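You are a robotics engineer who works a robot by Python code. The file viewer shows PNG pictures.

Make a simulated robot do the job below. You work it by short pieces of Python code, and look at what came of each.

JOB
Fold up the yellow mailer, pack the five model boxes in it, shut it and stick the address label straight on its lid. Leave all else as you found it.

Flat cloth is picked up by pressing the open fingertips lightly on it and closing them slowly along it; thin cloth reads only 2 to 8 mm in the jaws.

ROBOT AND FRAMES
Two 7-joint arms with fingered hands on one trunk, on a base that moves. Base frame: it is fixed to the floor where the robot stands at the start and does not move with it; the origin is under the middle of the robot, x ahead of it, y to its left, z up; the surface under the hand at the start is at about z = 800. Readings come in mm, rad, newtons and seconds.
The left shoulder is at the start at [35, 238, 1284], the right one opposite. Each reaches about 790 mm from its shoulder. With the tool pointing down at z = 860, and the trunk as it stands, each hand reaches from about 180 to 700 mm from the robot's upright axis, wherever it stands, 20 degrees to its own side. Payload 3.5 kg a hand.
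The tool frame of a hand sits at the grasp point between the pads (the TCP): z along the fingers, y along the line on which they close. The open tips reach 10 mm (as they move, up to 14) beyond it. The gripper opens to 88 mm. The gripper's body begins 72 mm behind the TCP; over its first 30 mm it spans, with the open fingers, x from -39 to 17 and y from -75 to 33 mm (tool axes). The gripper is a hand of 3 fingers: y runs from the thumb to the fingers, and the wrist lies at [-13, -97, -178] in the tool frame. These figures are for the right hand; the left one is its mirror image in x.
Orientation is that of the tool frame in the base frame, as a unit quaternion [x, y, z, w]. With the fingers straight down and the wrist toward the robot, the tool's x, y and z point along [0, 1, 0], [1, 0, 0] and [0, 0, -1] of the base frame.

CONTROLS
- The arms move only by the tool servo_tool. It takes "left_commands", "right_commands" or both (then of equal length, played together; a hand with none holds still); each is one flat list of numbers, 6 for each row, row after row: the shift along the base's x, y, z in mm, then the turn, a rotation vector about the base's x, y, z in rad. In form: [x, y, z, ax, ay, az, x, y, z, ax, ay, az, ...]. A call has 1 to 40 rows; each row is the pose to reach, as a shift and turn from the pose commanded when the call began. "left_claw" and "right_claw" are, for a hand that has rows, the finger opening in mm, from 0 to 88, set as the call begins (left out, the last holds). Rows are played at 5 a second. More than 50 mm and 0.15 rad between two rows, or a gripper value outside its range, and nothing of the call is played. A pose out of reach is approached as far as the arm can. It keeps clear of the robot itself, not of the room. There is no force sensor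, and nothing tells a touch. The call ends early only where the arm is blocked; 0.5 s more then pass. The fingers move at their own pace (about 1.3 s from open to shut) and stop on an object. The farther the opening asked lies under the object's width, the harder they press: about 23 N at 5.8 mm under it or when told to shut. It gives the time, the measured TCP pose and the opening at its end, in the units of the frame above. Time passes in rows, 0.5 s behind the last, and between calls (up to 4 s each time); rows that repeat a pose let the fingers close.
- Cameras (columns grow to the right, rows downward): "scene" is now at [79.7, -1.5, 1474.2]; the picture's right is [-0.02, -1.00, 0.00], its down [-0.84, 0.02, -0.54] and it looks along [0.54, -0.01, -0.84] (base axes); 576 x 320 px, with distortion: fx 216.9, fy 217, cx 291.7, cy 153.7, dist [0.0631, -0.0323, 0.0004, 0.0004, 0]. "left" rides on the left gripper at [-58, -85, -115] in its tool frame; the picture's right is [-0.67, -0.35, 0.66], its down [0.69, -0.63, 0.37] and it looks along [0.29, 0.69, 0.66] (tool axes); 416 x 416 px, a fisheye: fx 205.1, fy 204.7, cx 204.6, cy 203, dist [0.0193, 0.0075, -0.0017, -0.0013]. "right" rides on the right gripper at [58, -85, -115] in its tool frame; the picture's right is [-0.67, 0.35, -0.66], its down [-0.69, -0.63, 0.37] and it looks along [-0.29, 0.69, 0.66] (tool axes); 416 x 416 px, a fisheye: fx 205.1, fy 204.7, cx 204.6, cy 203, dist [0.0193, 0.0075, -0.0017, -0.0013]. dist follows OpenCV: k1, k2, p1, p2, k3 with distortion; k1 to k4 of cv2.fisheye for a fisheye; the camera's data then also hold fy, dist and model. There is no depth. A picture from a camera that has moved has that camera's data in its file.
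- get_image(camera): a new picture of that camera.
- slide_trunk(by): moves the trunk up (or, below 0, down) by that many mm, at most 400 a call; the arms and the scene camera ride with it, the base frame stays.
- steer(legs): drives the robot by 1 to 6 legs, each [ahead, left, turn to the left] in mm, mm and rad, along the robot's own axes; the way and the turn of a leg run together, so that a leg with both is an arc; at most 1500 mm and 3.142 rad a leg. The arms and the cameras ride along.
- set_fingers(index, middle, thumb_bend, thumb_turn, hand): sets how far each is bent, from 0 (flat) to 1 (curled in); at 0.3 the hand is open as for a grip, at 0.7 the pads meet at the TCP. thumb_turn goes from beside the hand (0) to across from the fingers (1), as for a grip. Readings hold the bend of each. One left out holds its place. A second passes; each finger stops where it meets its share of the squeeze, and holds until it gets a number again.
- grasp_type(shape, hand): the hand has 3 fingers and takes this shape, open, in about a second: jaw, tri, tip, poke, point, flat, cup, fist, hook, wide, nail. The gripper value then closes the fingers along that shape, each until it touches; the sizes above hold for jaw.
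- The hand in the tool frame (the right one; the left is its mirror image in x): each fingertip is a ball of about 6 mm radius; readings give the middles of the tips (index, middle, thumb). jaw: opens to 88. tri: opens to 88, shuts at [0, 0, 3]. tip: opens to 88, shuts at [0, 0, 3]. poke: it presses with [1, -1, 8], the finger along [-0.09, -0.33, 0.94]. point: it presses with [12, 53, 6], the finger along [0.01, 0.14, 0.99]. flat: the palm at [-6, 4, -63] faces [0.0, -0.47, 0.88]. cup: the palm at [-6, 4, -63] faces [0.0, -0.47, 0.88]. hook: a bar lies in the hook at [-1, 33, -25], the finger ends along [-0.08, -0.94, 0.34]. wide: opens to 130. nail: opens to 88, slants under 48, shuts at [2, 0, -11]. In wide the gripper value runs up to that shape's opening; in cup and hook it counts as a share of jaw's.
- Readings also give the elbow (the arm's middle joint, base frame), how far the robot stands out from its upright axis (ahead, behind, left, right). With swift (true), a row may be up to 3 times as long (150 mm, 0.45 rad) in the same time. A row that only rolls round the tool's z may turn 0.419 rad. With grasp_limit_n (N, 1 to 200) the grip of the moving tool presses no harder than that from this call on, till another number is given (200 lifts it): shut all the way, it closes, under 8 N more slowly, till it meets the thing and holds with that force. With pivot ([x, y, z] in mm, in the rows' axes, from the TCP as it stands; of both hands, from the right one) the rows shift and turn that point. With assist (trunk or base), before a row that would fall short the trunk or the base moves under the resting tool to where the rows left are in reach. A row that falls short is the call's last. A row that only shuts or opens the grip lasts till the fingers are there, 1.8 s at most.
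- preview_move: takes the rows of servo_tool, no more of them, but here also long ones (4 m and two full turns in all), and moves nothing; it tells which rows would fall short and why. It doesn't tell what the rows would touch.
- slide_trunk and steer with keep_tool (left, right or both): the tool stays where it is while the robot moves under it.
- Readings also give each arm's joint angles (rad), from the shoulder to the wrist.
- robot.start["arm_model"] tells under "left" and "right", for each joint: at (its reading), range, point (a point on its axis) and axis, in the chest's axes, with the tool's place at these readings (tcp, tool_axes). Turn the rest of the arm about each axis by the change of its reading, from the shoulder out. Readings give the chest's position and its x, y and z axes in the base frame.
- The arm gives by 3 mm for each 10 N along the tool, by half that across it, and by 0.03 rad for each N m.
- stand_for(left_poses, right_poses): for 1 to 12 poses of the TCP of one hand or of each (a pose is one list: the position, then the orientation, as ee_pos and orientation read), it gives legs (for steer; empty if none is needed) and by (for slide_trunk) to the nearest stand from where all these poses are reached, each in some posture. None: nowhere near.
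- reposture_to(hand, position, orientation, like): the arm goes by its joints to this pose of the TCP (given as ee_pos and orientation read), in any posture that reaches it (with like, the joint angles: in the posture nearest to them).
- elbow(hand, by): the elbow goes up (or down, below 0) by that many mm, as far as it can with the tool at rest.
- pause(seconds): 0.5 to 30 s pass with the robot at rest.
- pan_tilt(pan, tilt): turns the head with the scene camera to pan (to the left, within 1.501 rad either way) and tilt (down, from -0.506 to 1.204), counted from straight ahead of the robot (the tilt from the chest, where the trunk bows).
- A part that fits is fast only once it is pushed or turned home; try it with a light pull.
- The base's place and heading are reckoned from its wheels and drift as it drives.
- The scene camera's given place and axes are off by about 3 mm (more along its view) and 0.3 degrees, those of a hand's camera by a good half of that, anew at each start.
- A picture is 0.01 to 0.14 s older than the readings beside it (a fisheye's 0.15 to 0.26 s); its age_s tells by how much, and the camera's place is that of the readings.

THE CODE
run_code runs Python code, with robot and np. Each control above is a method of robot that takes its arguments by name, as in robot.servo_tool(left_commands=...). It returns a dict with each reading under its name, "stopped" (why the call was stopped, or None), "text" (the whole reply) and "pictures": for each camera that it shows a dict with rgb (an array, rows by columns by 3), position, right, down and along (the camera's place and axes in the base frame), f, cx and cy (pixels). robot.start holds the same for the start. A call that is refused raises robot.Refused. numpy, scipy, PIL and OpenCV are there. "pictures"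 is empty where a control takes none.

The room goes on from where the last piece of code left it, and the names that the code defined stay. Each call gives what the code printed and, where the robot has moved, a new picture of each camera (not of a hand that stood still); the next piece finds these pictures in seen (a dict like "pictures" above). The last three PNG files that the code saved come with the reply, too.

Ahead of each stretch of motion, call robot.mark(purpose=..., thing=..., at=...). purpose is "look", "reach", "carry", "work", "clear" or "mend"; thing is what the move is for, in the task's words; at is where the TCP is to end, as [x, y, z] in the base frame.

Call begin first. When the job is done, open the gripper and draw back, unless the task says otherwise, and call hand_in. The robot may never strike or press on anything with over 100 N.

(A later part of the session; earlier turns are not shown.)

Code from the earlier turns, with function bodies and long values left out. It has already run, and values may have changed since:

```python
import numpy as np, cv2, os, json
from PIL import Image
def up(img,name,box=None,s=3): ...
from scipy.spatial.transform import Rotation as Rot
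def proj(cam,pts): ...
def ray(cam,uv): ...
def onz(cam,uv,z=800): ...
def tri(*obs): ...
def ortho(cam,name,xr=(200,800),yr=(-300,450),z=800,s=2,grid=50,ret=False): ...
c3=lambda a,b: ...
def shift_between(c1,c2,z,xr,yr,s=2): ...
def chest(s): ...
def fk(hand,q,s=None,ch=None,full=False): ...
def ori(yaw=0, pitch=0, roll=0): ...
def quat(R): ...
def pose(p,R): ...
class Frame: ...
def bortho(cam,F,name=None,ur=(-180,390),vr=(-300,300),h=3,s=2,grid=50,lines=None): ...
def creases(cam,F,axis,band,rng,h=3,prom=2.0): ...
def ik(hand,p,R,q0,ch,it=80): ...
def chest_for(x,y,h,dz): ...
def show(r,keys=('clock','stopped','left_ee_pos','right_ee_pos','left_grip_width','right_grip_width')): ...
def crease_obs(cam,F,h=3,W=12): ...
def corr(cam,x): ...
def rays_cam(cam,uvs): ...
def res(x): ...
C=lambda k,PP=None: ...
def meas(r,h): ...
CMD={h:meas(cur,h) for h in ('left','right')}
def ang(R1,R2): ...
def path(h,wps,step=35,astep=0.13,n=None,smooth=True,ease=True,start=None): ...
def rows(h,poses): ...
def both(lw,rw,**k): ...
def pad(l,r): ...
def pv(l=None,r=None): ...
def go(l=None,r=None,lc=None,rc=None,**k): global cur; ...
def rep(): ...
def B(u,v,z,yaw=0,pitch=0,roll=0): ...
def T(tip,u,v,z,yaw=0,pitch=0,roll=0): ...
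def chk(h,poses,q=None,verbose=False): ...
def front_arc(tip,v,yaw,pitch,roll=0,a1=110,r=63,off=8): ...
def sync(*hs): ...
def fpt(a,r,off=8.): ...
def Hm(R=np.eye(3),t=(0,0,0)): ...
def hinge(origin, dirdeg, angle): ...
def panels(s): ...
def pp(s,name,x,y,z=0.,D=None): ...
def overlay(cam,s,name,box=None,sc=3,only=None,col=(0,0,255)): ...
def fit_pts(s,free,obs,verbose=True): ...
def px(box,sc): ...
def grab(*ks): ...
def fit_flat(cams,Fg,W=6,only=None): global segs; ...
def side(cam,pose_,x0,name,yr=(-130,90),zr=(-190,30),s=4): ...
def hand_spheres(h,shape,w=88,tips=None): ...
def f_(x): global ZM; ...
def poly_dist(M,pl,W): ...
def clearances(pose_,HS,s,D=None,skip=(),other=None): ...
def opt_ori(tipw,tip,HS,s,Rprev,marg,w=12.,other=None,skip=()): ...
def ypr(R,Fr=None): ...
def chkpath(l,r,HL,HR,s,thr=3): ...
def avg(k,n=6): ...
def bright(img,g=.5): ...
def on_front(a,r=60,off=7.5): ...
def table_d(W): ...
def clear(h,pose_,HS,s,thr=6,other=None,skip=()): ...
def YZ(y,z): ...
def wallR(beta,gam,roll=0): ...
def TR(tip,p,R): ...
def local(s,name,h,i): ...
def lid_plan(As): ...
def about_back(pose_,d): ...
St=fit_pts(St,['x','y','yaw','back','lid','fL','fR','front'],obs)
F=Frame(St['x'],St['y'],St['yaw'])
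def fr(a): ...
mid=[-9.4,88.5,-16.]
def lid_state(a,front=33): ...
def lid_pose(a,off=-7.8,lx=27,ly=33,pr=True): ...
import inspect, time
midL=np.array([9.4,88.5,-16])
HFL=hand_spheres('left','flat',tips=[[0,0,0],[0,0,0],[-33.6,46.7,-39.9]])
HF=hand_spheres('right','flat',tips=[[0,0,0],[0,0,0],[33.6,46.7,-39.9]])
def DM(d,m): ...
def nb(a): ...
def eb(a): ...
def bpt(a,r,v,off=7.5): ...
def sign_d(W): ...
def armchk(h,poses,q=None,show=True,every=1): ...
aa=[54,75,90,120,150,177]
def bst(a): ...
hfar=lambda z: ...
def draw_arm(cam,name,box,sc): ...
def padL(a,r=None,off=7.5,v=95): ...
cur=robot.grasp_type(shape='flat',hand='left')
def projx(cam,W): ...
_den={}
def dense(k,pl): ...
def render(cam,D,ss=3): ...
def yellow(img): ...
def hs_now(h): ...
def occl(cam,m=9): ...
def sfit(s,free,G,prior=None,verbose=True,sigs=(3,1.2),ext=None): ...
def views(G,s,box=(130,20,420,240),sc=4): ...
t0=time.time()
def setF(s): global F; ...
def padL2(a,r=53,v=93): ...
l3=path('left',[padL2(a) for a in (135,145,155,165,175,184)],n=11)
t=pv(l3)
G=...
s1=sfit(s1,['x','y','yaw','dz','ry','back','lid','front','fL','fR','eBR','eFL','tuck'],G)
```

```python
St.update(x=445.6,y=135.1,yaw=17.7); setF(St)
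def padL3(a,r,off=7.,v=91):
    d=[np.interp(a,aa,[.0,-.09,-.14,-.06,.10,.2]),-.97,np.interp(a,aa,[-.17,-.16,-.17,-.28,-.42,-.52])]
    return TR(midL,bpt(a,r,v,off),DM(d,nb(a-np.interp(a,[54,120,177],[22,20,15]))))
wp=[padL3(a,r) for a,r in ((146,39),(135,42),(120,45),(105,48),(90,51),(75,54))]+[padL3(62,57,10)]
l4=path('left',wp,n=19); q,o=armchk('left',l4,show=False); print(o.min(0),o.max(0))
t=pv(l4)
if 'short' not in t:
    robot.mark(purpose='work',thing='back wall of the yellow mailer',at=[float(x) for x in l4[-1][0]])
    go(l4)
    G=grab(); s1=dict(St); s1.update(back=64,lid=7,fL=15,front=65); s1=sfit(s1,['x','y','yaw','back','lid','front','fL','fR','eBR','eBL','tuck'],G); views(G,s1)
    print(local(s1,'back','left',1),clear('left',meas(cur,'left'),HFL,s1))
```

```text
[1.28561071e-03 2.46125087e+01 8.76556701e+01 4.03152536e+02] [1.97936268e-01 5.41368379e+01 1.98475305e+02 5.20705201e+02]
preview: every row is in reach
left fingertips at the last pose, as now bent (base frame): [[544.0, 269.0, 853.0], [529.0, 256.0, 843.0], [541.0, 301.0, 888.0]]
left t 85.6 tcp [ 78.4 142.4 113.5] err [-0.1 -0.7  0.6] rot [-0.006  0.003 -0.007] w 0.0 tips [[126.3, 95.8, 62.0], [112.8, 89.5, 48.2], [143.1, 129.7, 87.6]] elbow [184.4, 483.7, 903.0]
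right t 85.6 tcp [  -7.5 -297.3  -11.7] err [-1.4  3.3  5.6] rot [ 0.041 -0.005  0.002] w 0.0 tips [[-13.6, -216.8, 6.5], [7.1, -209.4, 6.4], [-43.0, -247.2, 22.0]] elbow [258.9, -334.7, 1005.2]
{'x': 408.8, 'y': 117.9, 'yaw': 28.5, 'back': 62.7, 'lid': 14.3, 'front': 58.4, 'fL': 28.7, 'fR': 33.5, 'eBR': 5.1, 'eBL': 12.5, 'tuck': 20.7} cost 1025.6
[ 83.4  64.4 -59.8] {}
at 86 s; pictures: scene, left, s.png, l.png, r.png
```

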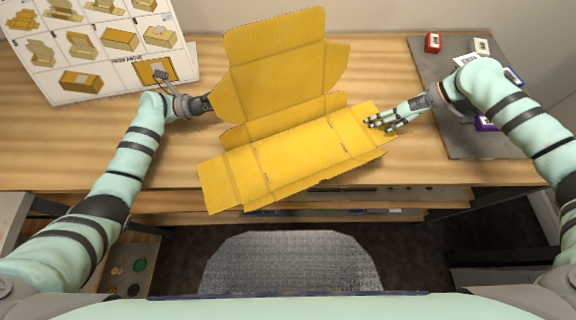

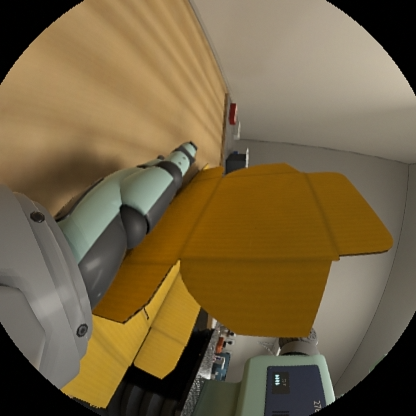

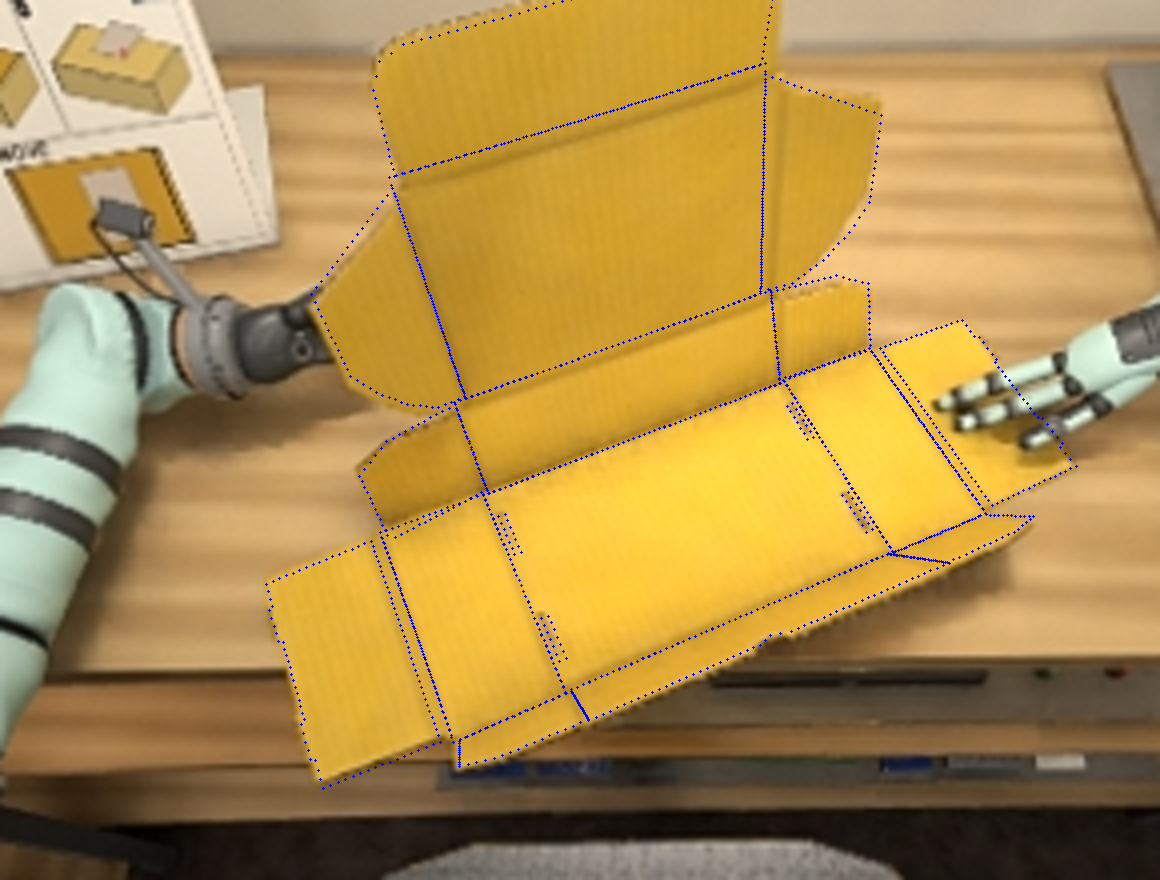

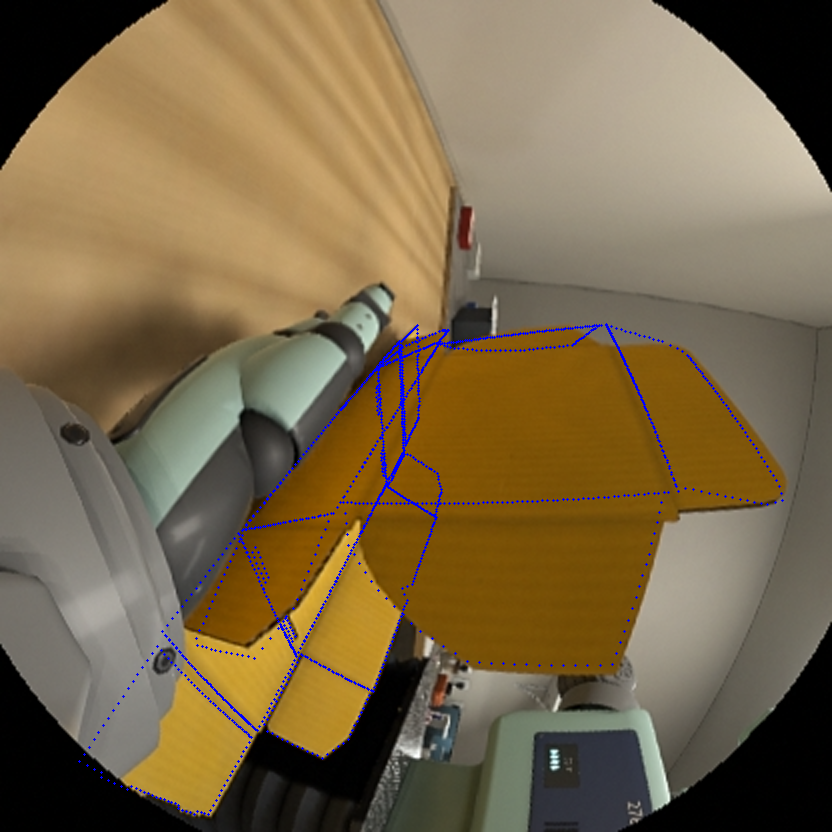

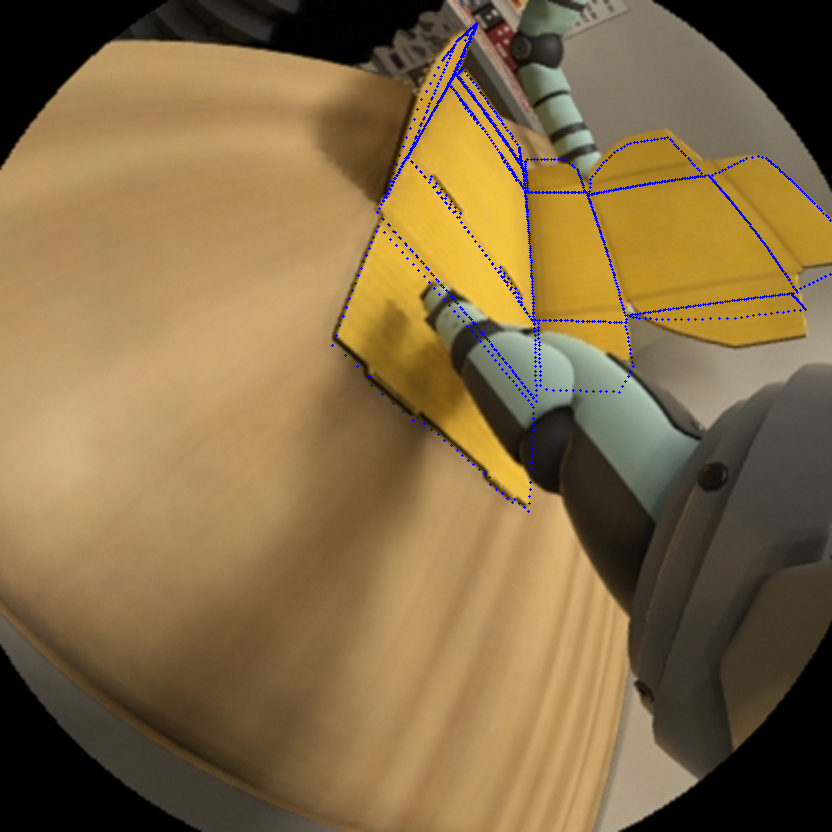

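```python
s1.update(back=69,lid=12,fL=20,fR=0,tuck=0,eBR=0,eBL=12,front=60)
s1=sfit(s1,['x','y','yaw','back','lid','front','fL','eBR','eBL'],G)
s1=sfit(s1,['x','y','yaw','dz','back','lid','front','fL','fR','tuck','eBR','eBL','eFL','eFR'],G,sigs=(1.2,)); views(G,s1,box=(130,0,420,240))
Image.fromarray((np.hstack([yellow(G['left']['rgb']),yellow(G['right']['rgb']),np.pad(yellow(G['scene']['rgb']),((0,96),(0,0)))])*255).astype(np.uint8)).save('r.png')
```

```text
{'x': 409.8, 'y': 119.0, 'yaw': 27.9, 'back': 64.6, 'lid': 19.3, 'front': 57.9, 'fL': 17.5, 'eBR': 5.8, 'eBL': 11.4} cost 914.2
{'x': 409.8, 'y': 119.5, 'yaw': 28.1, 'dz': -1.0, 'back': 67.3, 'lid': 12.7, 'front': 57.9, 'fL': 25.4, 'fR': 9.0, 'tuck': 10.7, 'eBR': 3.7, 'eBL': 10.1, 'eFL': -0.4, 'eFR': -0.3} cost 654.9
at 86 s; pictures: s.png, l.png, r.png
```

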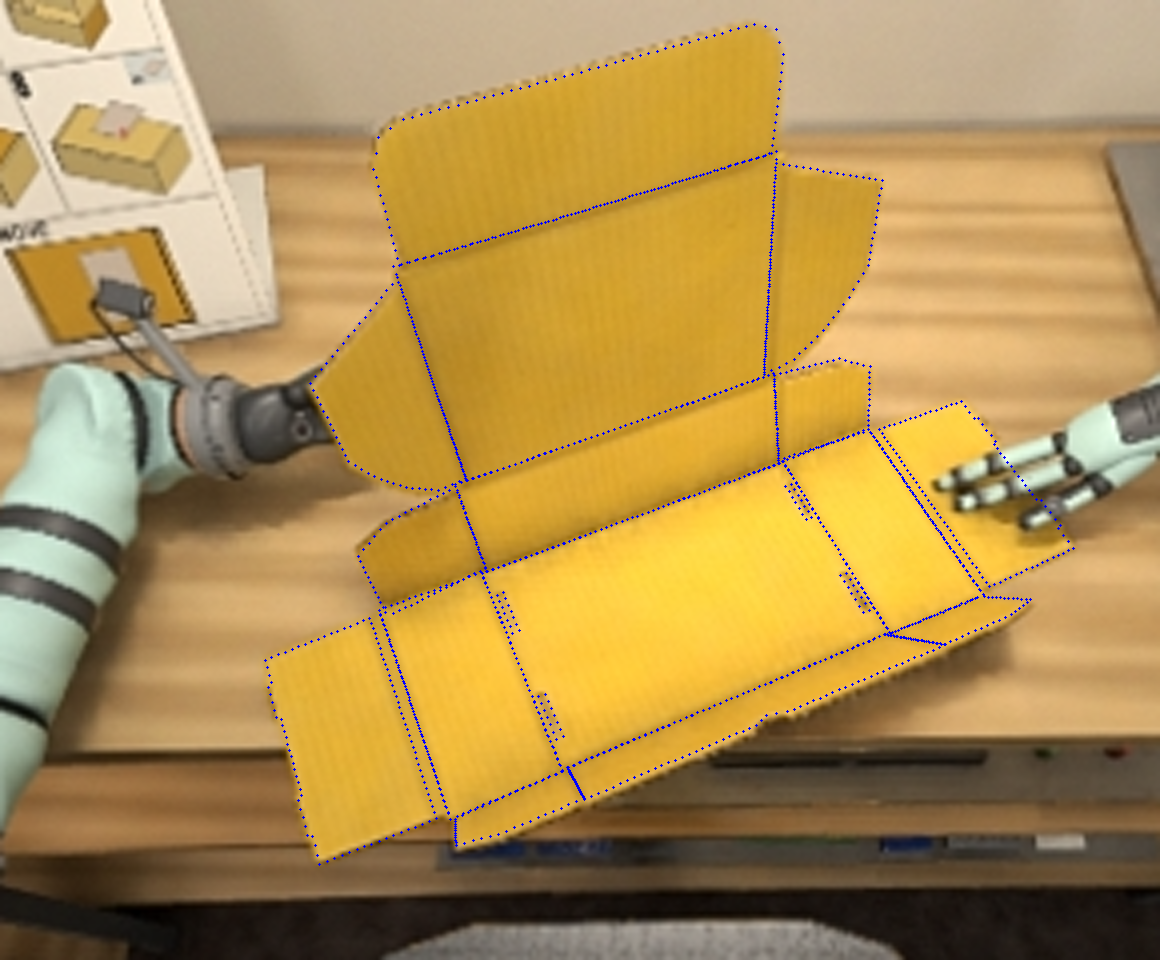

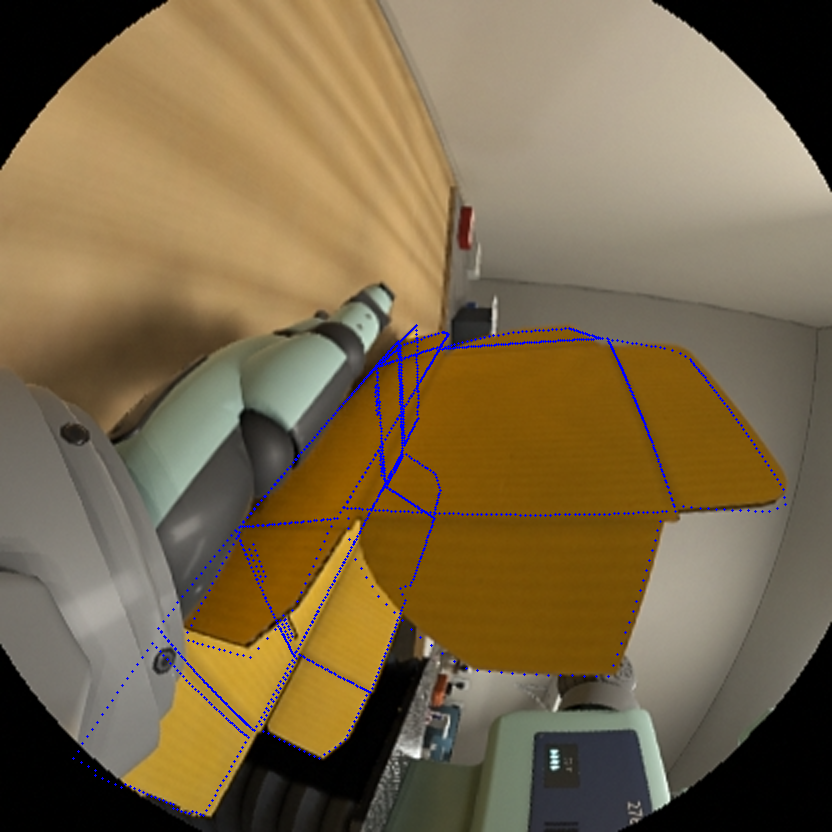

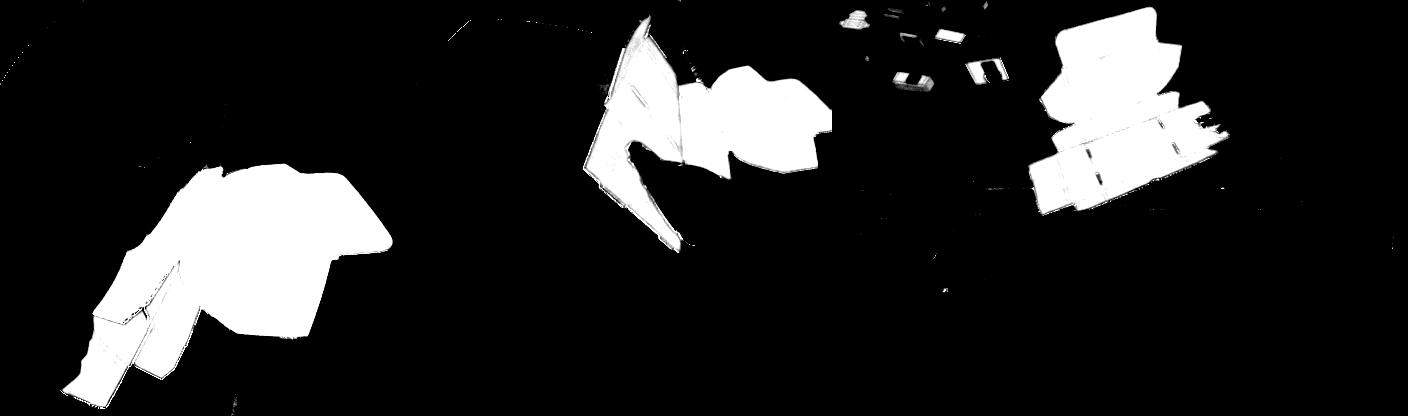

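```python
s1.update(back=70,lid=12,fL=20,fR=0,tuck=0,eBR=0,eBL=8,dz=0)
for i in range(3): s1=sfit(s1,['x','y','yaw','back','lid','front','fL','eBL'],G,sigs=(1.,))
St=dict(s1); setF(St); rep(); print(ypr(CMD['left'][1]),ypr(CMD['right'][1]))
def ipt(s,d,u,off=7.5,side='L'):
    """point on the outer face of the inner wall, d from its crease (box coords)"""
    return F.l(pp(s,'i'+side,d,-u if side=='L' else u,-off))
def sst(o,t,side='L',base=None):
    s=dict(base or St); s['o'+side]=o; s['s'+side]=t/2; s['i'+side]=t/2; return s
print([ipt(sst(0,t),58,-40).round(0) for t in (0,45,90,135)], table_d(F.w([-40,257,-6])[None]))
hout=lambda z,u=22,v=146:T(mid,u,v,z,90,3,-10)
def poke(p,yaw,desc,roll=0):
    y,e=np.radians([yaw,desc]); d=np.array([np.cos(y)*np.cos(e),np.sin(y)*np.cos(e),-np.sin(e)]); m=Rot.from_rotvec(d*np.radians(roll)).apply(np.array([0,0,-1.])+d*d[2])
    return DM(d,m)
def PL(p,yaw,desc,roll=0): return TR(midL,p,poke(p,yaw,desc,roll))
def PR(p,yaw,desc,roll=0): return TR(mid,p,poke(p,yaw,desc,roll))
t0_=F.l(CMD['left'][0]+CMD['left'][1]@midL); print(t0_)
lw=[TR(midL,[140,170,56],CMD['left'][1]),TR(midL,[120,235,66],DM([0,-.97,-.15],nb(62))),TR(midL,[30,290,55],DM([.1,-.98,-.1],nb(130))),PL([-36,292,5],-86,2),PL([-38,280,-10],-86,0),PL([-38,256,-10],-86,0)]
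l1=path('left',lw,step=40,astep=.14)
r1=path('right',[TR(mid,F.l(CMD['right'][0]+CMD['right'][1]@mid)+[0,0,24],CMD['right'][1]),T(mid,12,-100,32,88,0,-10),hout(30,20,125),hout(14),hout(4),hout(-3)],n=len(l1))
print(len(l1),len(r1)); chkpath(l1,r1,HFL,HF,St,thr=7)
q,_=armchk('left',l1,every=3); armchk('right',r1,every=6)
TT=(10,30,50,70,90,110,135)
l2=[PL(ipt(sst(0,t),58,np.interp(t,[0,135],[-38,-30])),-86,np.interp(t,[0,40,135],[0,3,28])) for t in TT]
for t,po in zip(TT,l2): print(t,clear('left',po,HFL,sst(0,t),thr=5,other=(hout(8),HF)),clear('right',hout(9),HF,sst(0,t),thr=6,skip=('oL','base')))
armchk('left',l2,q);
```

```text
{'x': 409.9, 'y': 119.1, 'yaw': 27.8, 'back': 66.5, 'lid': 17.0, 'front': 58.0, 'fL': 17.1, 'eBL': 13.1} cost 1062.5
{'x': 409.9, 'y': 119.1, 'yaw': 27.8, 'back': 66.5, 'lid': 17.0, 'front': 58.0, 'fL': 17.1, 'eBL': 13.1} cost 1063.0
{'x': 409.9, 'y': 119.1, 'yaw': 27.8, 'back': 66.5, 'lid': 17.0, 'front': 58.0, 'fL': 17.1, 'eBL': 13.1} cost 1063.0
left t 85.6 tcp [141.3 123.9 113.5] err [-0.2 -0.6  0.6] rot [-0.005  0.004 -0.007] w 0.0 tips [[180.3, 69.6, 62.0], [165.8, 65.7, 48.2], [202.8, 99.9, 87.6]] elbow [184.4, 483.7, 903.0]
right t 85.6 tcp [ -20.7 -293.8  -11.7] err [-0.8  3.5  5.6] rot [ 0.04  -0.013  0.002] w 0.0 tips [[-12.5, -213.5, 6.5], [9.2, -209.9, 6.4], [-46.8, -238.3, 22.0]] elbow [258.9, -334.7, 1005.2]
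[  70. -130.  -40.] [ 75.  -2. -10.]
[array([-40., 257.,  -6.]), array([-40., 244.,  40.]), array([-40., 204.,  65.]), array([-40., 158.,  55.])] [35.23920811]
[165.6333144   67.28482661  47.13329717]
23 23
  row 1 L {} R {'ix2-iR+': -4.1, 'ix2-table': -1.1, 'mi2-iR+': -0.2, 'mi2-table': 2.8, 'ix2-sR+': 2.9}
  row 22 L {'mi2-iL-': 3.8, 'ix2-iL-': 5.0} R {'ix2-oL+': -6.0, 'ix2-table': -3.4, 'mi2-oL+': -2.4, 'mi2-table': 0.6, 'ix1-oL+': 4.6}
  row 23 L {'mi2-iL-': 3.0, 'mi1-iL-': 3.0, 'ix2-iL-': 3.2, 'ix1-iL-': 3.5} R {'ix2-table': -12.7, 'mi2-table': -8.6, 'ix2-oL-': -6.0, 'mi2-oL+': -6.0, 'ix1-oL+': -4.7, 'ix1-table': -1.7, 'mi1-oL+': -0.7, 'ix1-base+': 1.4, 'th2-base+': 1.9, 'mi1-table': 2.3, 'mi1-base+': 4.8, 'th2-table': 4.9, 'ix2-base+': 5.8}
0 err 0.0 table 28 sign 97 reach 512 wrist [223. 327.  76.] elbow [169. 499. 904.] [ 0.51  0.51 -0.13  1.24  2.71 -1.78  1.41]
3 err 0.0 table 38 sign 150 reach 476 wrist [185. 429.  86.] elbow [ 92. 526. 895.] [ 0.25  0.58  0.09  1.46  2.79 -1.95  1.47]
6 err 0.0 table 47 sign 216 reach 434 wrist [126. 487.  96.] elbow [ 23. 514. 882.] [ 0.03  0.52  0.3   1.68  2.72 -1.99  1.19]
9 err 0.0 table 55 sign 259 reach 409 wrist [ 86. 511. 102.] elbow [-13. 492. 874.] [-0.08  0.44  0.42  1.81  2.68 -2.13  0.91]
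12 err 0.0 table 66 sign 302 reach 389 wrist [ 45. 528.  96.] elbow [-39. 455. 864.] [-0.16  0.3   0.54  1.9   2.63 -2.29  0.59]
15 err 0.0 table 80 sign 338 reach 377 wrist [ 10. 535.  85.] elbow [-46. 408. 854.] [-0.18  0.14  0.65  1.95  2.59 -2.46  0.25]
18 err 0.0 table 96 sign 372 reach 371 wrist [-24. 537.  66.] elbow [-42. 359. 849.] [-0.18 -0.04  0.78  1.98  2.58 -2.64 -0.12]
21 err 0.0 table 100 sign 397 reach 397 wrist [-52. 521.   8.] elbow [-18. 307. 848.] [-0.11 -0.23  0.91  1.86  2.52 -2.78 -0.54]
22 err 0.0 table 92 sign 394 reach 391 wrist [-52. 501.   8.] elbow [ -8. 289. 850.] [-0.09 -0.29  0.91  1.89  2.47 -2.79 -0.54]
0 err 0.3 table 127 sign 659 reach 487 wrist [ -62. -380.  175.] elbow [ 261. -333. 1013.] [ 0.66  1.02 -0.56  1.39  2.16 -1.48 -1.14]
6 err 0.0 table 144 sign 573 reach 461 wrist [ -25. -300.  192.] elbow [ 284. -310. 1007.] [ 0.75  0.94 -0.65  1.54  2.16 -1.54 -1.04]
12 err 0.0 table 137 sign 481 reach 430 wrist [ -10. -192.  189.] elbow [ 301. -271.  984.] [ 0.8   0.79 -0.76  1.71  1.98 -1.44 -0.83]
18 err 0.0 table 114 sign 406 reach 417 wrist [ -5. -86. 182.] elbow [ 315. -214.  960.] [ 0.85  0.59 -0.87  1.77  1.77 -1.37 -0.62]
22 err 0.2 table 92 sign 380 reach 435 wrist [ -1. -48. 147.] elbow [ 307. -183.  939.] [ 0.82  0.47 -0.93  1.68  1.65 -1.31 -0.64]
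10 {'mi2-iL-': -1.1, 'ix2-iL-': -0.6, 'mi1-iL-': 2.7, 'ix1-iL-': 3.0} {'ix2-table': -0.7, 'mi2-table': 3.4}
30 {'mi2-iL-': -1.3, 'ix2-iL-': -1.2} {'ix2-table': -0.7, 'mi2-table': 3.4}
50 {'ix2-iL-': -1.6, 'mi2-iL-': -1.4} {'ix2-table': -0.7, 'mi2-table': 3.4}
70 {'ix2-iL-': -1.9, 'mi2-iL-': -1.4} {'ix2-table': -0.7, 'mi2-table': 3.4}
90 {'ix2-iL-': -2.0, 'mi2-iL-': -1.3} {'ix2-table': -0.7, 'mi2-table': 3.4}
110 {'ix2-iL-': -1.8, 'mi2-iL-': -1.1} {'ix2-table': -0.7, 'mi2-table': 3.4}
135 {'ix2-iL-': -1.3, 'mi2-iL-': -0.8} {'ix2-table': -0.7, 'mi2-table': 3.4}
0 err 0.0 table 94 sign 394 reach 376 wrist [-51. 502.  26.] elbow [-15. 292. 850.] [-0.12 -0.28  0.88  1.96  2.49 -2.77 -0.49]
1 err 0.0 table 99 sign 392 reach 353 wrist [-50. 496.  54.] elbow [-21. 293. 851.] [-0.14 -0.27  0.84  2.06  2.48 -2.74 -0.42]
2 err 0.0 table 108 sign 388 reach 323 wrist [-49. 483.  86.] elbow [-23. 290. 852.] [-0.15 -0.27  0.79  2.18  2.44 -2.72 -0.34]
3 err 0.0 table 123 sign 384 reach 290 wrist [-47. 461. 122.] elbow [-22. 287. 853.] [-0.16 -0.28  0.71  2.31  2.36 -2.72 -0.23]
4 err 0.0 table 137 sign 379 reach 264 wrist [-46. 434. 150.] elbow [-16. 283. 853.] [-0.15 -0.29  0.62  2.41  2.25 -2.74 -0.13]
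5 err 0.0 table 148 sign 372 reach 247 wrist [-44. 404. 171.] elbow [-21. 293. 851.] [-0.17 -0.24  0.45  2.47  2.02 -2.61 -0.13]
6 err 5.2 table 148 sign 359 reach 247 wrist [-35. 367. 182.] elbow [-56. 472. 877.] [-0.22  0.42  0.    2.47  1.55 -1.73 -0.17]
at 86 s; pictures: none, as the robot has not moved
```

```python
St.update(back=70,lid=13)
hout=lambda z,u=22,v=146:T(mid,u,v,z,90,-2,-10)
lw=[TR(midL,[158,170,56],CMD['left'][1]),TR(midL,[128,238,66],DM([0,-.97,-.15],nb(65))),TR(midL,[30,292,58],DM([.2,-.98,-.1],nb(130))),PL([-36,294,10],-78,2),PL([-38,280,-11],-78,0),PL([-38,256,-11],-78,0)]
l1=path('left',lw,step=42,astep=.145)
r1=path('right',[TR(mid,F.l(CMD['right'][0]+CMD['right'][1]@mid)+[0,0,24],CMD['right'][1]),T(mid,12,-100,32,88,0,-10),hout(30,20,125),hout(14),hout(4),hout(-3)],n=len(l1))
print(len(l1),len(r1)); chkpath(l1,None,HFL,HF,St,thr=7)
TT=(10,30,50,70,90,110,125,140)
foldL=lambda t,off=6.5:PL(ipt(sst(0,t),58,np.interp(t,[0,140],[-38,-25]),off),np.interp(t,[0,30,140],[-78,-80,-97]),np.interp(t,[0,40,140],[0,2,13]))
l2=[foldL(t) for t in TT]
q,o=armchk('left',l1+l2,show=False); print(o.min(0),o.max(0))
t=pv(l1+l2,r1)
if 'short' not in t:
    robot.mark(purpose='reach',thing='left inner wall of the yellow mailer',at=[float(x) for x in l1[-1][0]])
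    go(l1,r1); print(cur['left_joint angles'])
    G=grab(); views(G,St,box=(130,40,420,280))
```

```text
22 22
  row 21 L {'ix2-iL-': 5.2, 'mi2-iL-': 5.2} R {}
  row 22 L {'ix1-iL-': 3.1, 'mi1-iL-': 3.9, 'ix2-iL-': 4.0, 'mi2-iL-': 4.0} R {}
[1.81827611e-03 2.78413649e+01 9.29687162e+01 3.02492375e+02] [2.31940240e-01 1.36377163e+02 4.30276190e+02 5.15215256e+02]
preview: every row is in reach
left fingertips at the last pose, as now bent (base frame): [[296.0, 244.0, 851.0], [317.0, 242.0, 850.0], [259.0, 271.0, 855.0]]
right fingertips at the last pose, as now bent (base frame): [[347.0, 243.0, 798.0], [360.0, 260.0, 797.0], [338.0, 202.0, 814.0]]
left t 90.6 tcp [-60.4 312.8 -77.8] err [-0.4 -1.1 -0.9] rot [0.005 0.001 0.001] w 0.0 tips [[-58.9, 259.3, -12.6], [-39.2, 254.3, -11.7], [-90.8, 291.6, -17.4]] elbow [-135.0, 371.7, 886.6]
right t 90.6 tcp [ 15.   58.3 -13.3] err [-0.   1.3  4. ] rot [0.031 0.    0.002] w 0.0 tips [[2.3, 142.0, 6.9], [21.6, 149.4, 6.8], [-24.9, 105.2, 20.0]] elbow [315.0, -178.4, 944.1]
[-0.51, 0.101, 0.33, 1.937, 2.128, -1.607, -1.227]
at 91 s; pictures: scene, right, left, s.png, l.png, r.png
```

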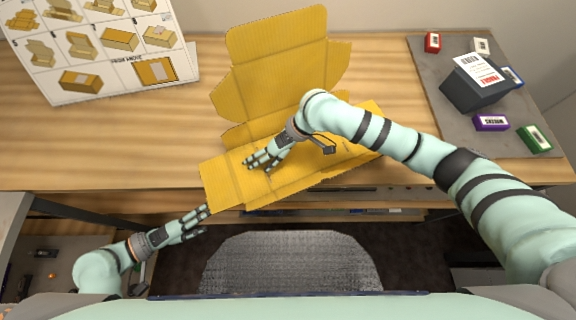

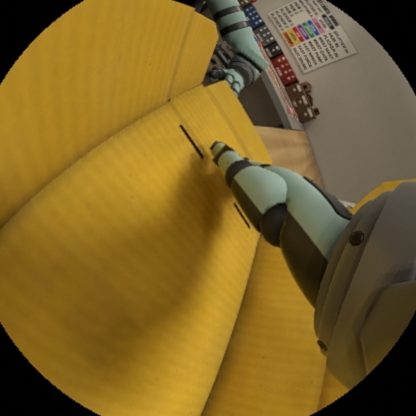

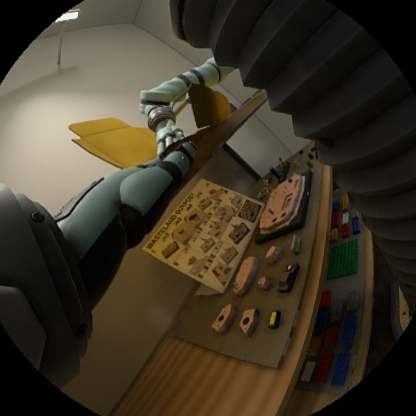

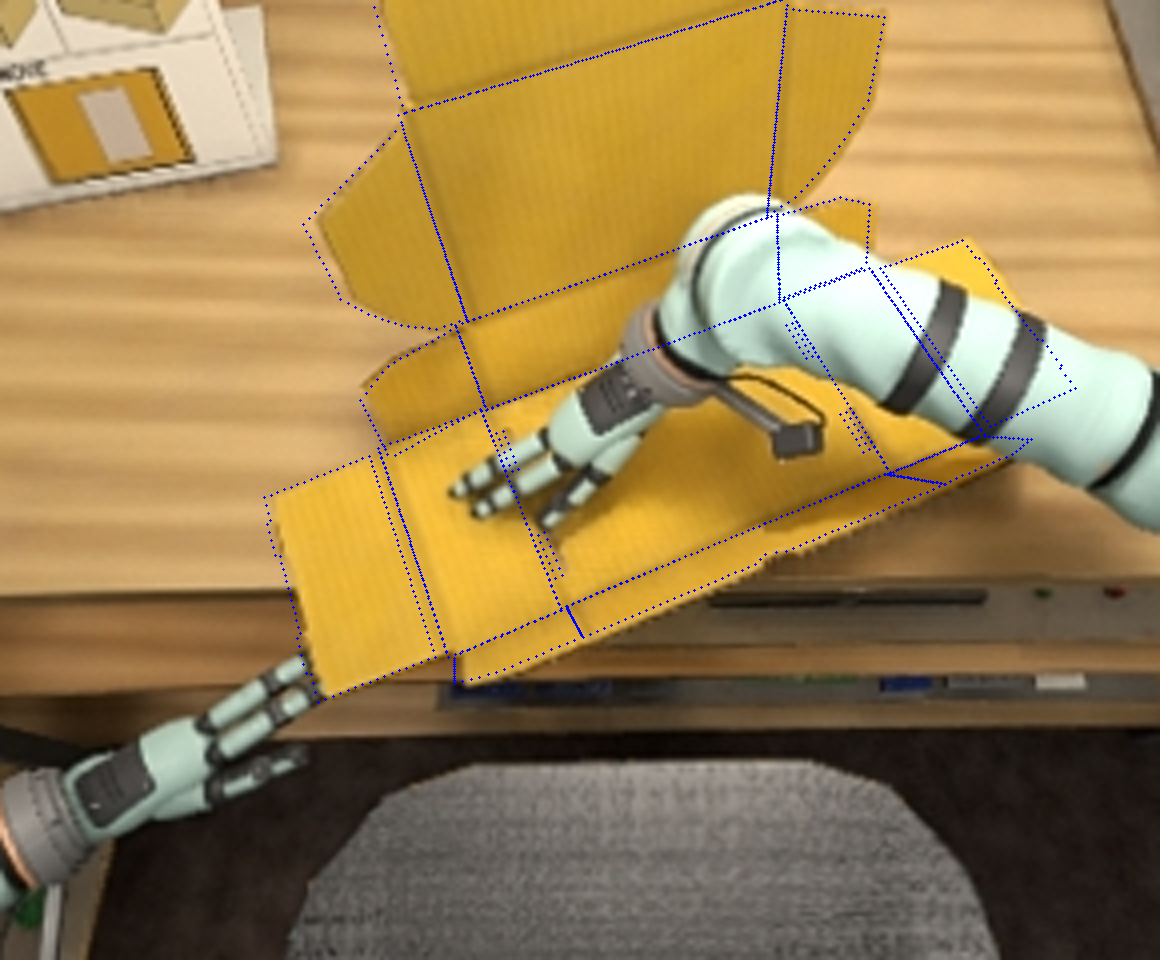

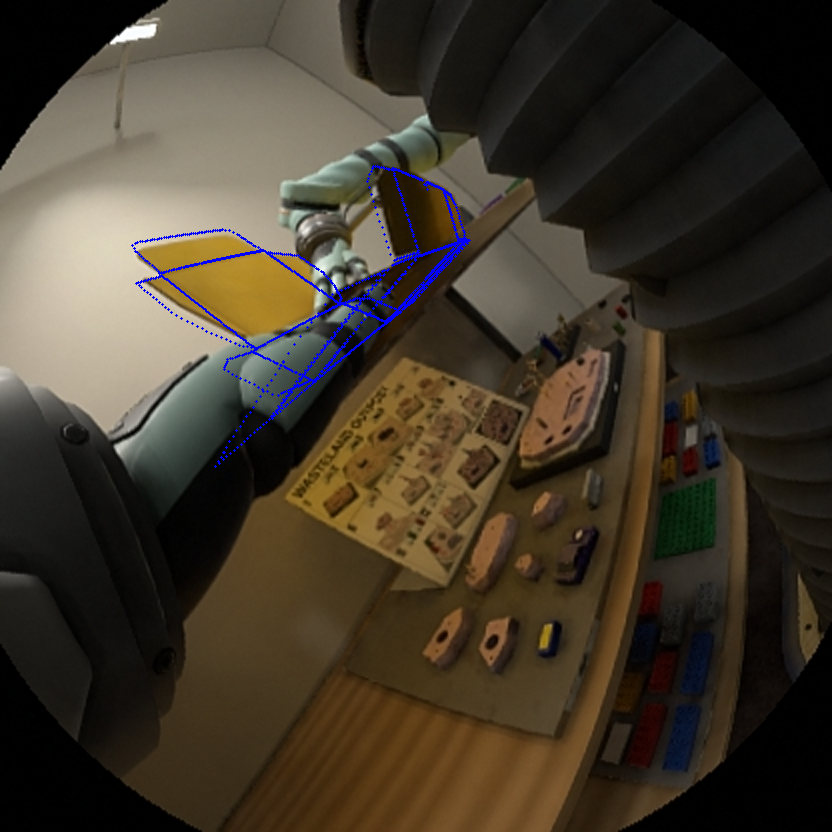

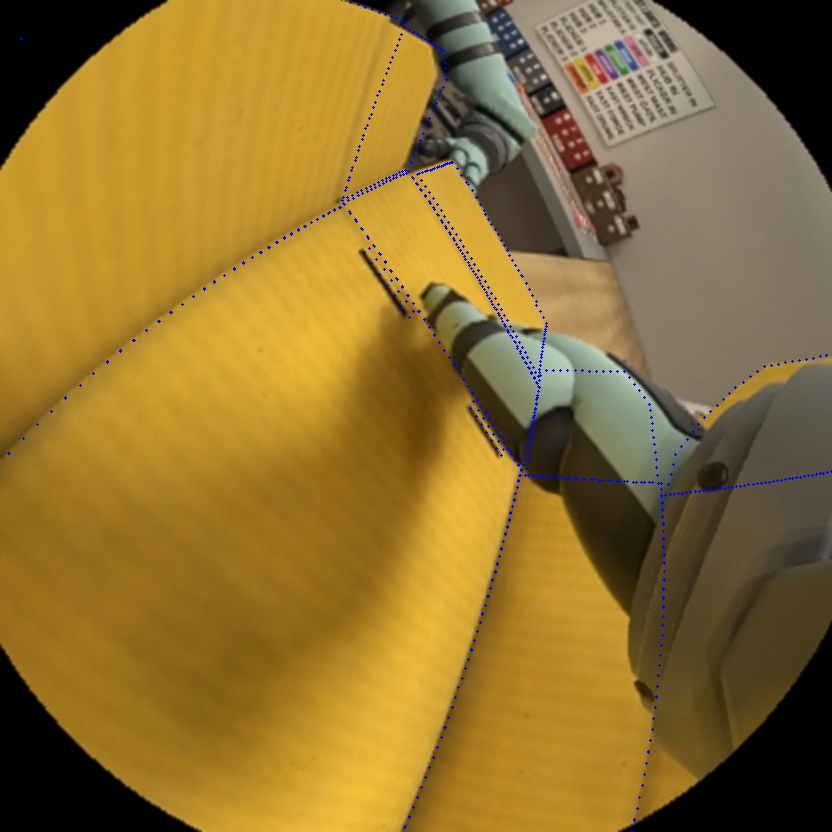

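```python
s1=sfit(St,['x','y','yaw','front'],{k:G[k] for k in ('scene','right')},sigs=(1.5,1.)); print(F.l([s1['x'],s1['y'],800]))
c=G['right']; 
for uv in ((361,251),(406,317),(471,408),(499,456)): print(F.l(onz(c,px((0,0),2)(*uv),801.5)).round(1))
c=G['scene']
for uv in ((270,499),(326,696),(967,240)): print(F.l(onz(c,px((130,40),4)(*uv),801.5)).round(1))
```

```text
{'x': 412.2, 'y': 114.0, 'yaw': 28.5, 'front': 58.5} cost 369.4
[-0.27498298 -5.54600076  0.        ]
[-57.5 108.8   1.5]
[-25.8 108.    1.5]
[ 25.6 110.3   1.5]
[ 55.1 108.    1.5]
[ 68.8 265.8   1.5]
[-70.3 263.8   1.5]
[  70.4 -272.5    1.5]
at 91 s; pictures: none, as the robot has not moved
```

```python
c_=F.w([-.5,-3.7,0]); St.update(x=c_[0],y=c_[1],yaw=27.7); setF(St)
foldL=lambda t,off=6.5,d=56:PL(ipt(sst(0,t),d,np.interp(t,[0,140],[-38,-25]),off),np.interp(t,[0,30,140],[-78,-80,-95]),np.interp(t,[0,40,140],[0,2,13]))
l2=path('left',[foldL(t) for t in (0,15,30,50,70,90,110,125,142)],n=15)
l3=path('left',[foldL(t) for t in (125,105,85)]+[foldL(62,10)],n=9,start=l2[-1])
t=pv(l2+l3)
if 'short' not in t:
    robot.mark(purpose='work',thing='left inner wall of the yellow mailer',at=[float(x) for x in l2[-1][0]])
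    go(l2)
    G=grab(); views(G,sst(0,140),box=(130,40,420,280))
```

```text
preview: every row is in reach
left fingertips at the last pose, as now bent (base frame): [[254.0, 302.0, 849.0], [275.0, 305.0, 850.0], [213.0, 322.0, 847.0]]
left t 94.1 tcp [-27.9 227.3  -3.1] err [ 0.  -1.2 -0.7] rot [ 0.004  0.    -0.001] w 0.0 tips [[-43.5, 162.6, 48.7], [-25.5, 151.5, 51.9], [-64.4, 203.0, 52.5]] elbow [-51.4, 482.2, 881.4]
right t 94.1 tcp [ 14.4  63.6 -13.2] err [-1.   2.9  4.1] rot [ 0.034 -0.003  0.   ] w 80.7 tips [[-0.3, 144.2, 8.9], [20.7, 154.6, 6.0], [-25.6, 110.5, 20.1]] elbow [312.9, -183.5, 945.5]
at 94 s; pictures: scene, right, left, s.png, l.png, r.png
```

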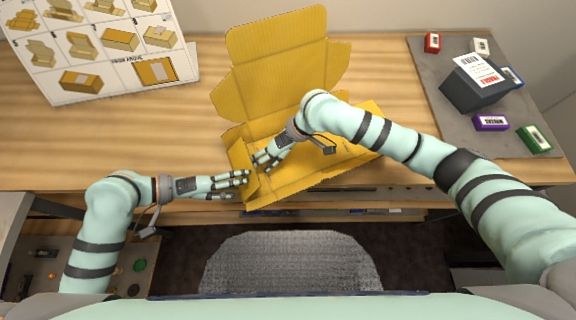

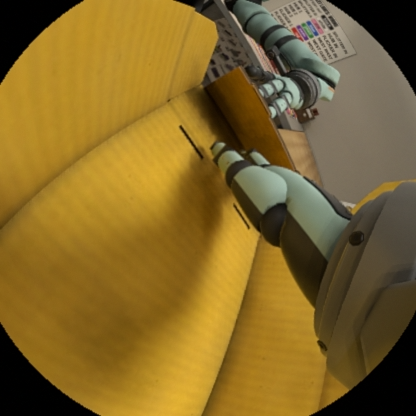

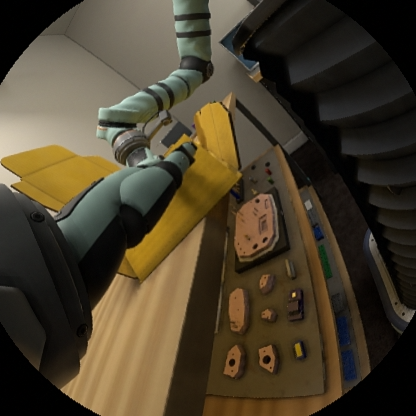

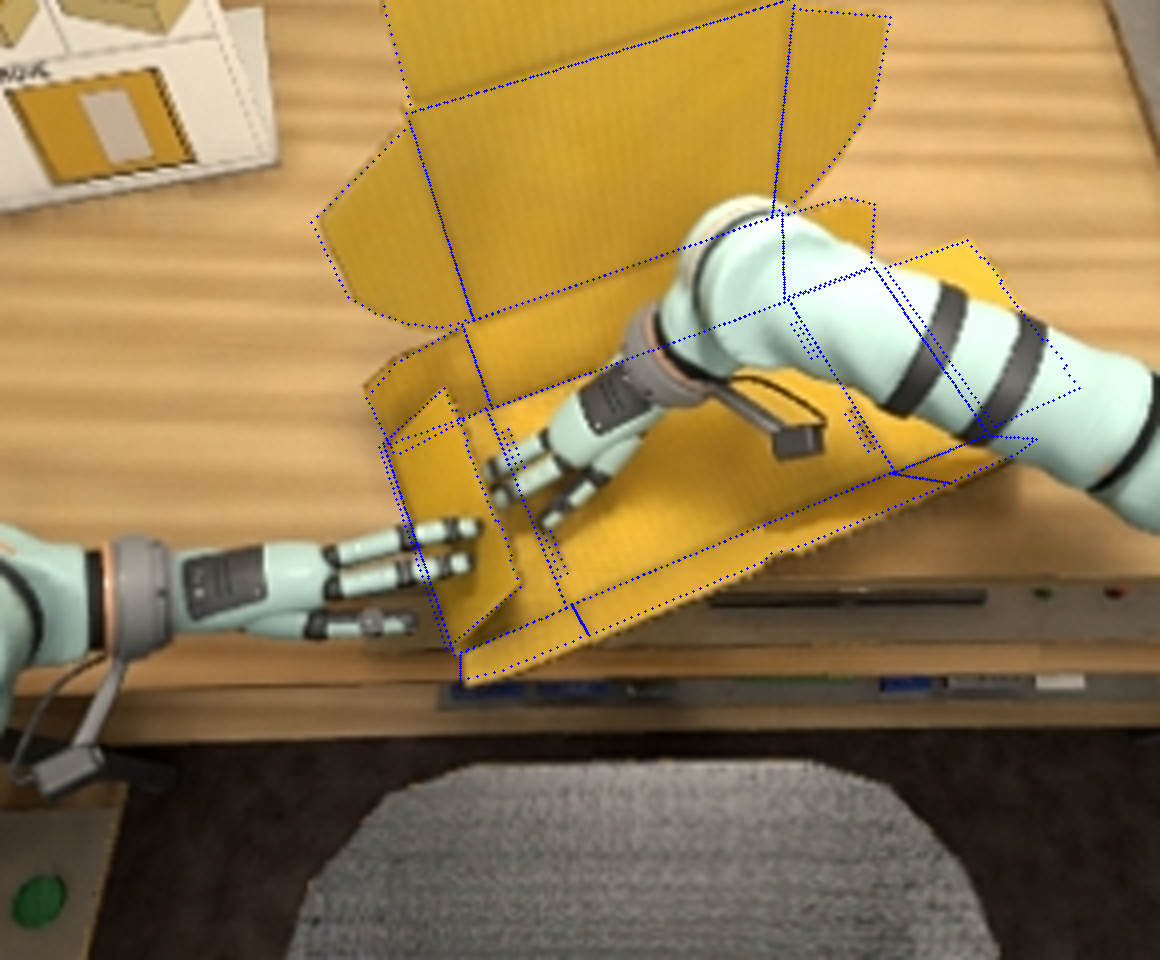

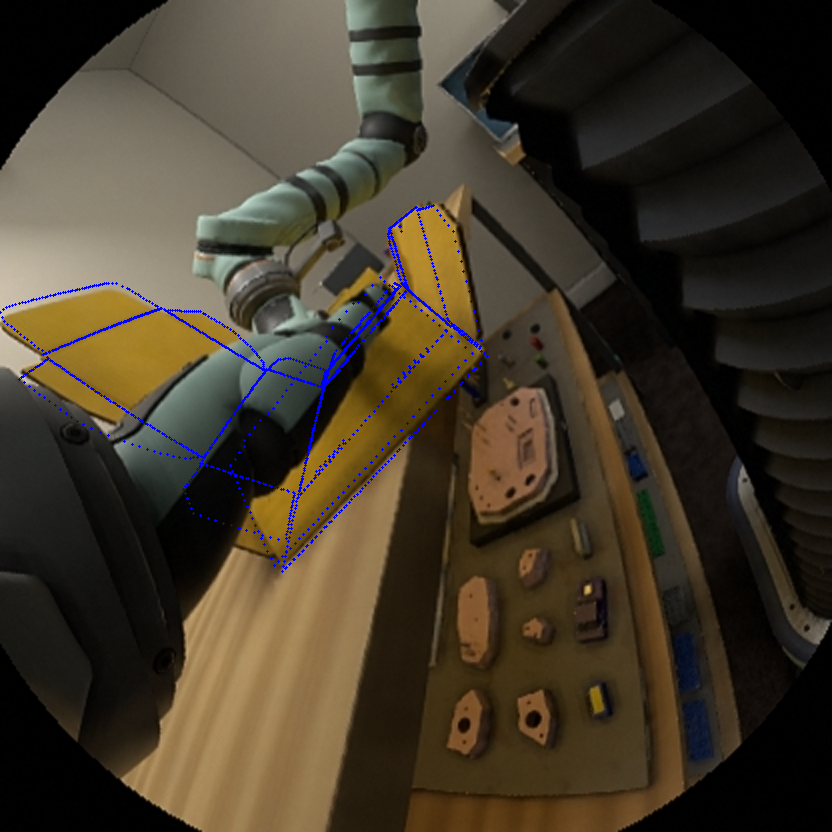

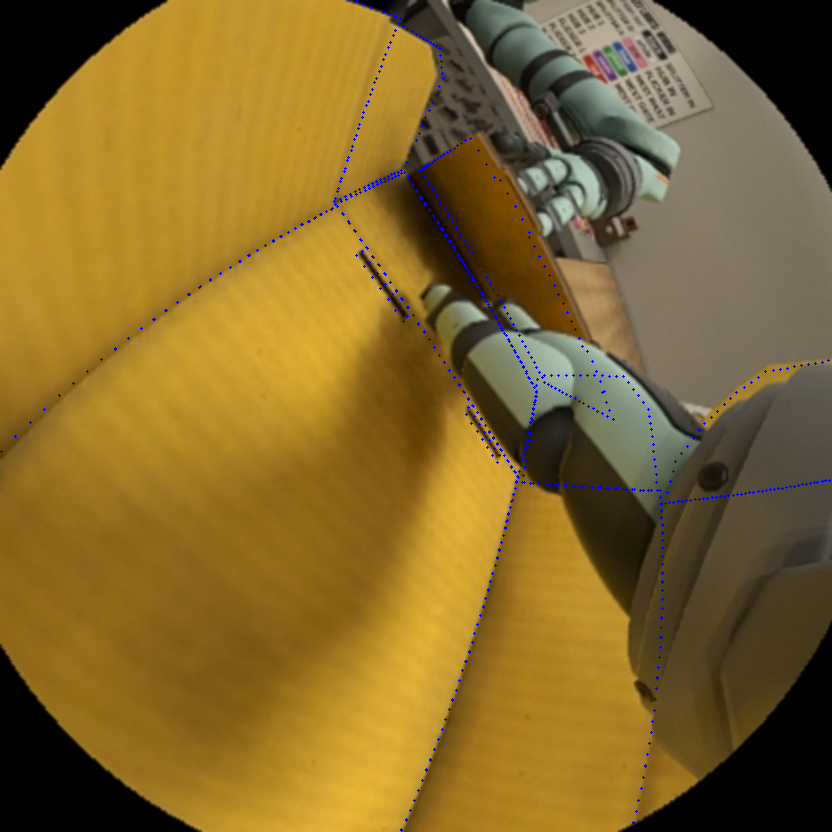

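```python
St=sst(0,69)
sgE={'eFL':-1,'eFR':1,'eBL':1,'eBR':-1}
def ept(s,nm,x,y,off=7.): return F.l(pp(s,nm,x,-sgE[nm]*y,-off))
def est(nm,e,base=None,**k): s=dict(base or St); s[nm]=e; s.update(k); return s
hbase=lambda z,u=42,v=20:T(mid,u,v,z,90,-2,-10)
mg={'*':9,'mi2':-3,'mi1':1.5,'ix2':2,'ix1':4,'mi0':5,'ix0':6,'cam':20,'wrist':20,'flange':15}
EB=[]
for e,y,Rg in ((8,36,DM([-.1,-.7,-.7],nb(65))),(30,30,DM([-.05,-.7,-.7],nb(85))),(55,22,DM([0,-.7,-.7],nb(115))),(85,16,DM([.15,-.7,-.7],nb(150))),(115,15,poke(-65,45,0)),(143,15,poke(-50,45,0))):
    s=est('eBL',e,back=70+np.interp(e,[8,35,90,143],[0,9,0,-6])); p=ept(s,'eBL',56,y); po=opt_ori(F.w(p),midL,HFL,s,Rg,mg,w=30,other=(hbase(8),HF)); EB.append(po)
    print(e,p.round(0),round(ang(po[1],Rg),2),clear('left',po,HFL,s,thr=7,other=(hbase(8),HF)),clear('right',hbase(9),HF,s,thr=12,skip=('base',)))
print([round(ang(a[1],b[1]),2) for a,b in zip(EB,EB[1:])])
armchk('left',EB);
```

```text
8 [ 88. 171.  36.] 0.14 {'mi2-eBL-': 0.2, 'mi1-eBL-': 0.6, 'ix2-eBL-': 1.1, 'ix1-eBL-': 2.0} {'ix2-table': -0.7, 'mi2-table': 3.2, 'ix1-table': 11.6}
30 [ 62. 167.  36.] 0.35 {'ix2-eBL-': -2.9, 'mi2-eBL-': 0.2, 'ix1-eBL-': 2.6, 'mi0-iL+': 3.8, 'mi1-eBL-': 5.4} {'ix2-table': -0.7, 'mi2-table': 3.2, 'ix1-table': 11.6}
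55 [ 42. 153.  33.] 0.24 {'ix2-eBL-': -6.0, 'ix1-eBL-': -4.0, 'mi2-eBL-': 0.2, 'palm-iL+': 4.1, 'mi0-iL+': 6.7} {'ix2-table': -0.7, 'mi2-table': 3.2, 'ix1-table': 11.6}
85 [ 30. 127.  35.] 0.13 {'ix2-eBL+': -3.0, 'mi2-eBL-': -0.5, 'ix1-eBL-': 2.4} {'ix2-table': -0.7, 'mi2-table': 3.2, 'ix1-table': 11.6}
115 [33. 97. 36.] 0.43 {'mi1-eBL-': -2.4, 'mi2-eBL-': -2.0, 'ix2-eBL+': 5.5, 'HAND th1/ix1': 30.0} {'ix2-table': -0.7, 'mi2-table': 3.2, 'ix1-table': 11.6}
143 [48. 74. 32.] 0.55 {'ix2-eBL+': -2.1, 'mi2-eBL-': 0.6, 'ix1-eBL+': 1.9, 'HAND th2/mi0': 22.0} {'ix2-table': -0.7, 'mi2-table': 3.2, 'ix1-table': 11.6}
[0.12, 0.66, 0.8, 1.69, 0.22]
0 err 0.0 table 138 sign 173 reach 397 wrist [150. 353. 189.] elbow [112. 603. 981.] [ 0.39  0.99 -0.36  1.86  2.41 -1.51  1.49]
1 err 0.2 table 150 sign 223 reach 346 wrist [ 98. 344. 203.] elbow [ 90. 610. 984.] [ 0.3   1.02 -0.35  2.09  2.16 -1.34  1.61]
2 err 0.3 table 132 sign 207 reach 366 wrist [112. 329. 189.] elbow [104. 593. 964.] [ 0.34  0.93 -0.36  2.    2.26 -1.62  1.06]
3 err 0.3 table 156 sign 333 reach 254 wrist [-21. 283. 218.] elbow [ 90. 571. 935.] [ 0.28  0.84 -0.51  2.45  1.33 -1.66  1.16]
4 err 24.9 table 93 sign 478 reach 450 wrist [-139.  -12.  145.] elbow [114. 251. 869.] [ 0.35 -0.29 -0.83  1.6   0.28 -2.83  2.86]
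5 err 0.0 table 97 sign 474 reach 456 wrist [-140.  -24.  156.] elbow [133. 249. 875.] [ 0.43 -0.29 -0.85  1.57  0.29 -2.74  2.91]
at 94 s; pictures: none, as the robot has not moved
```

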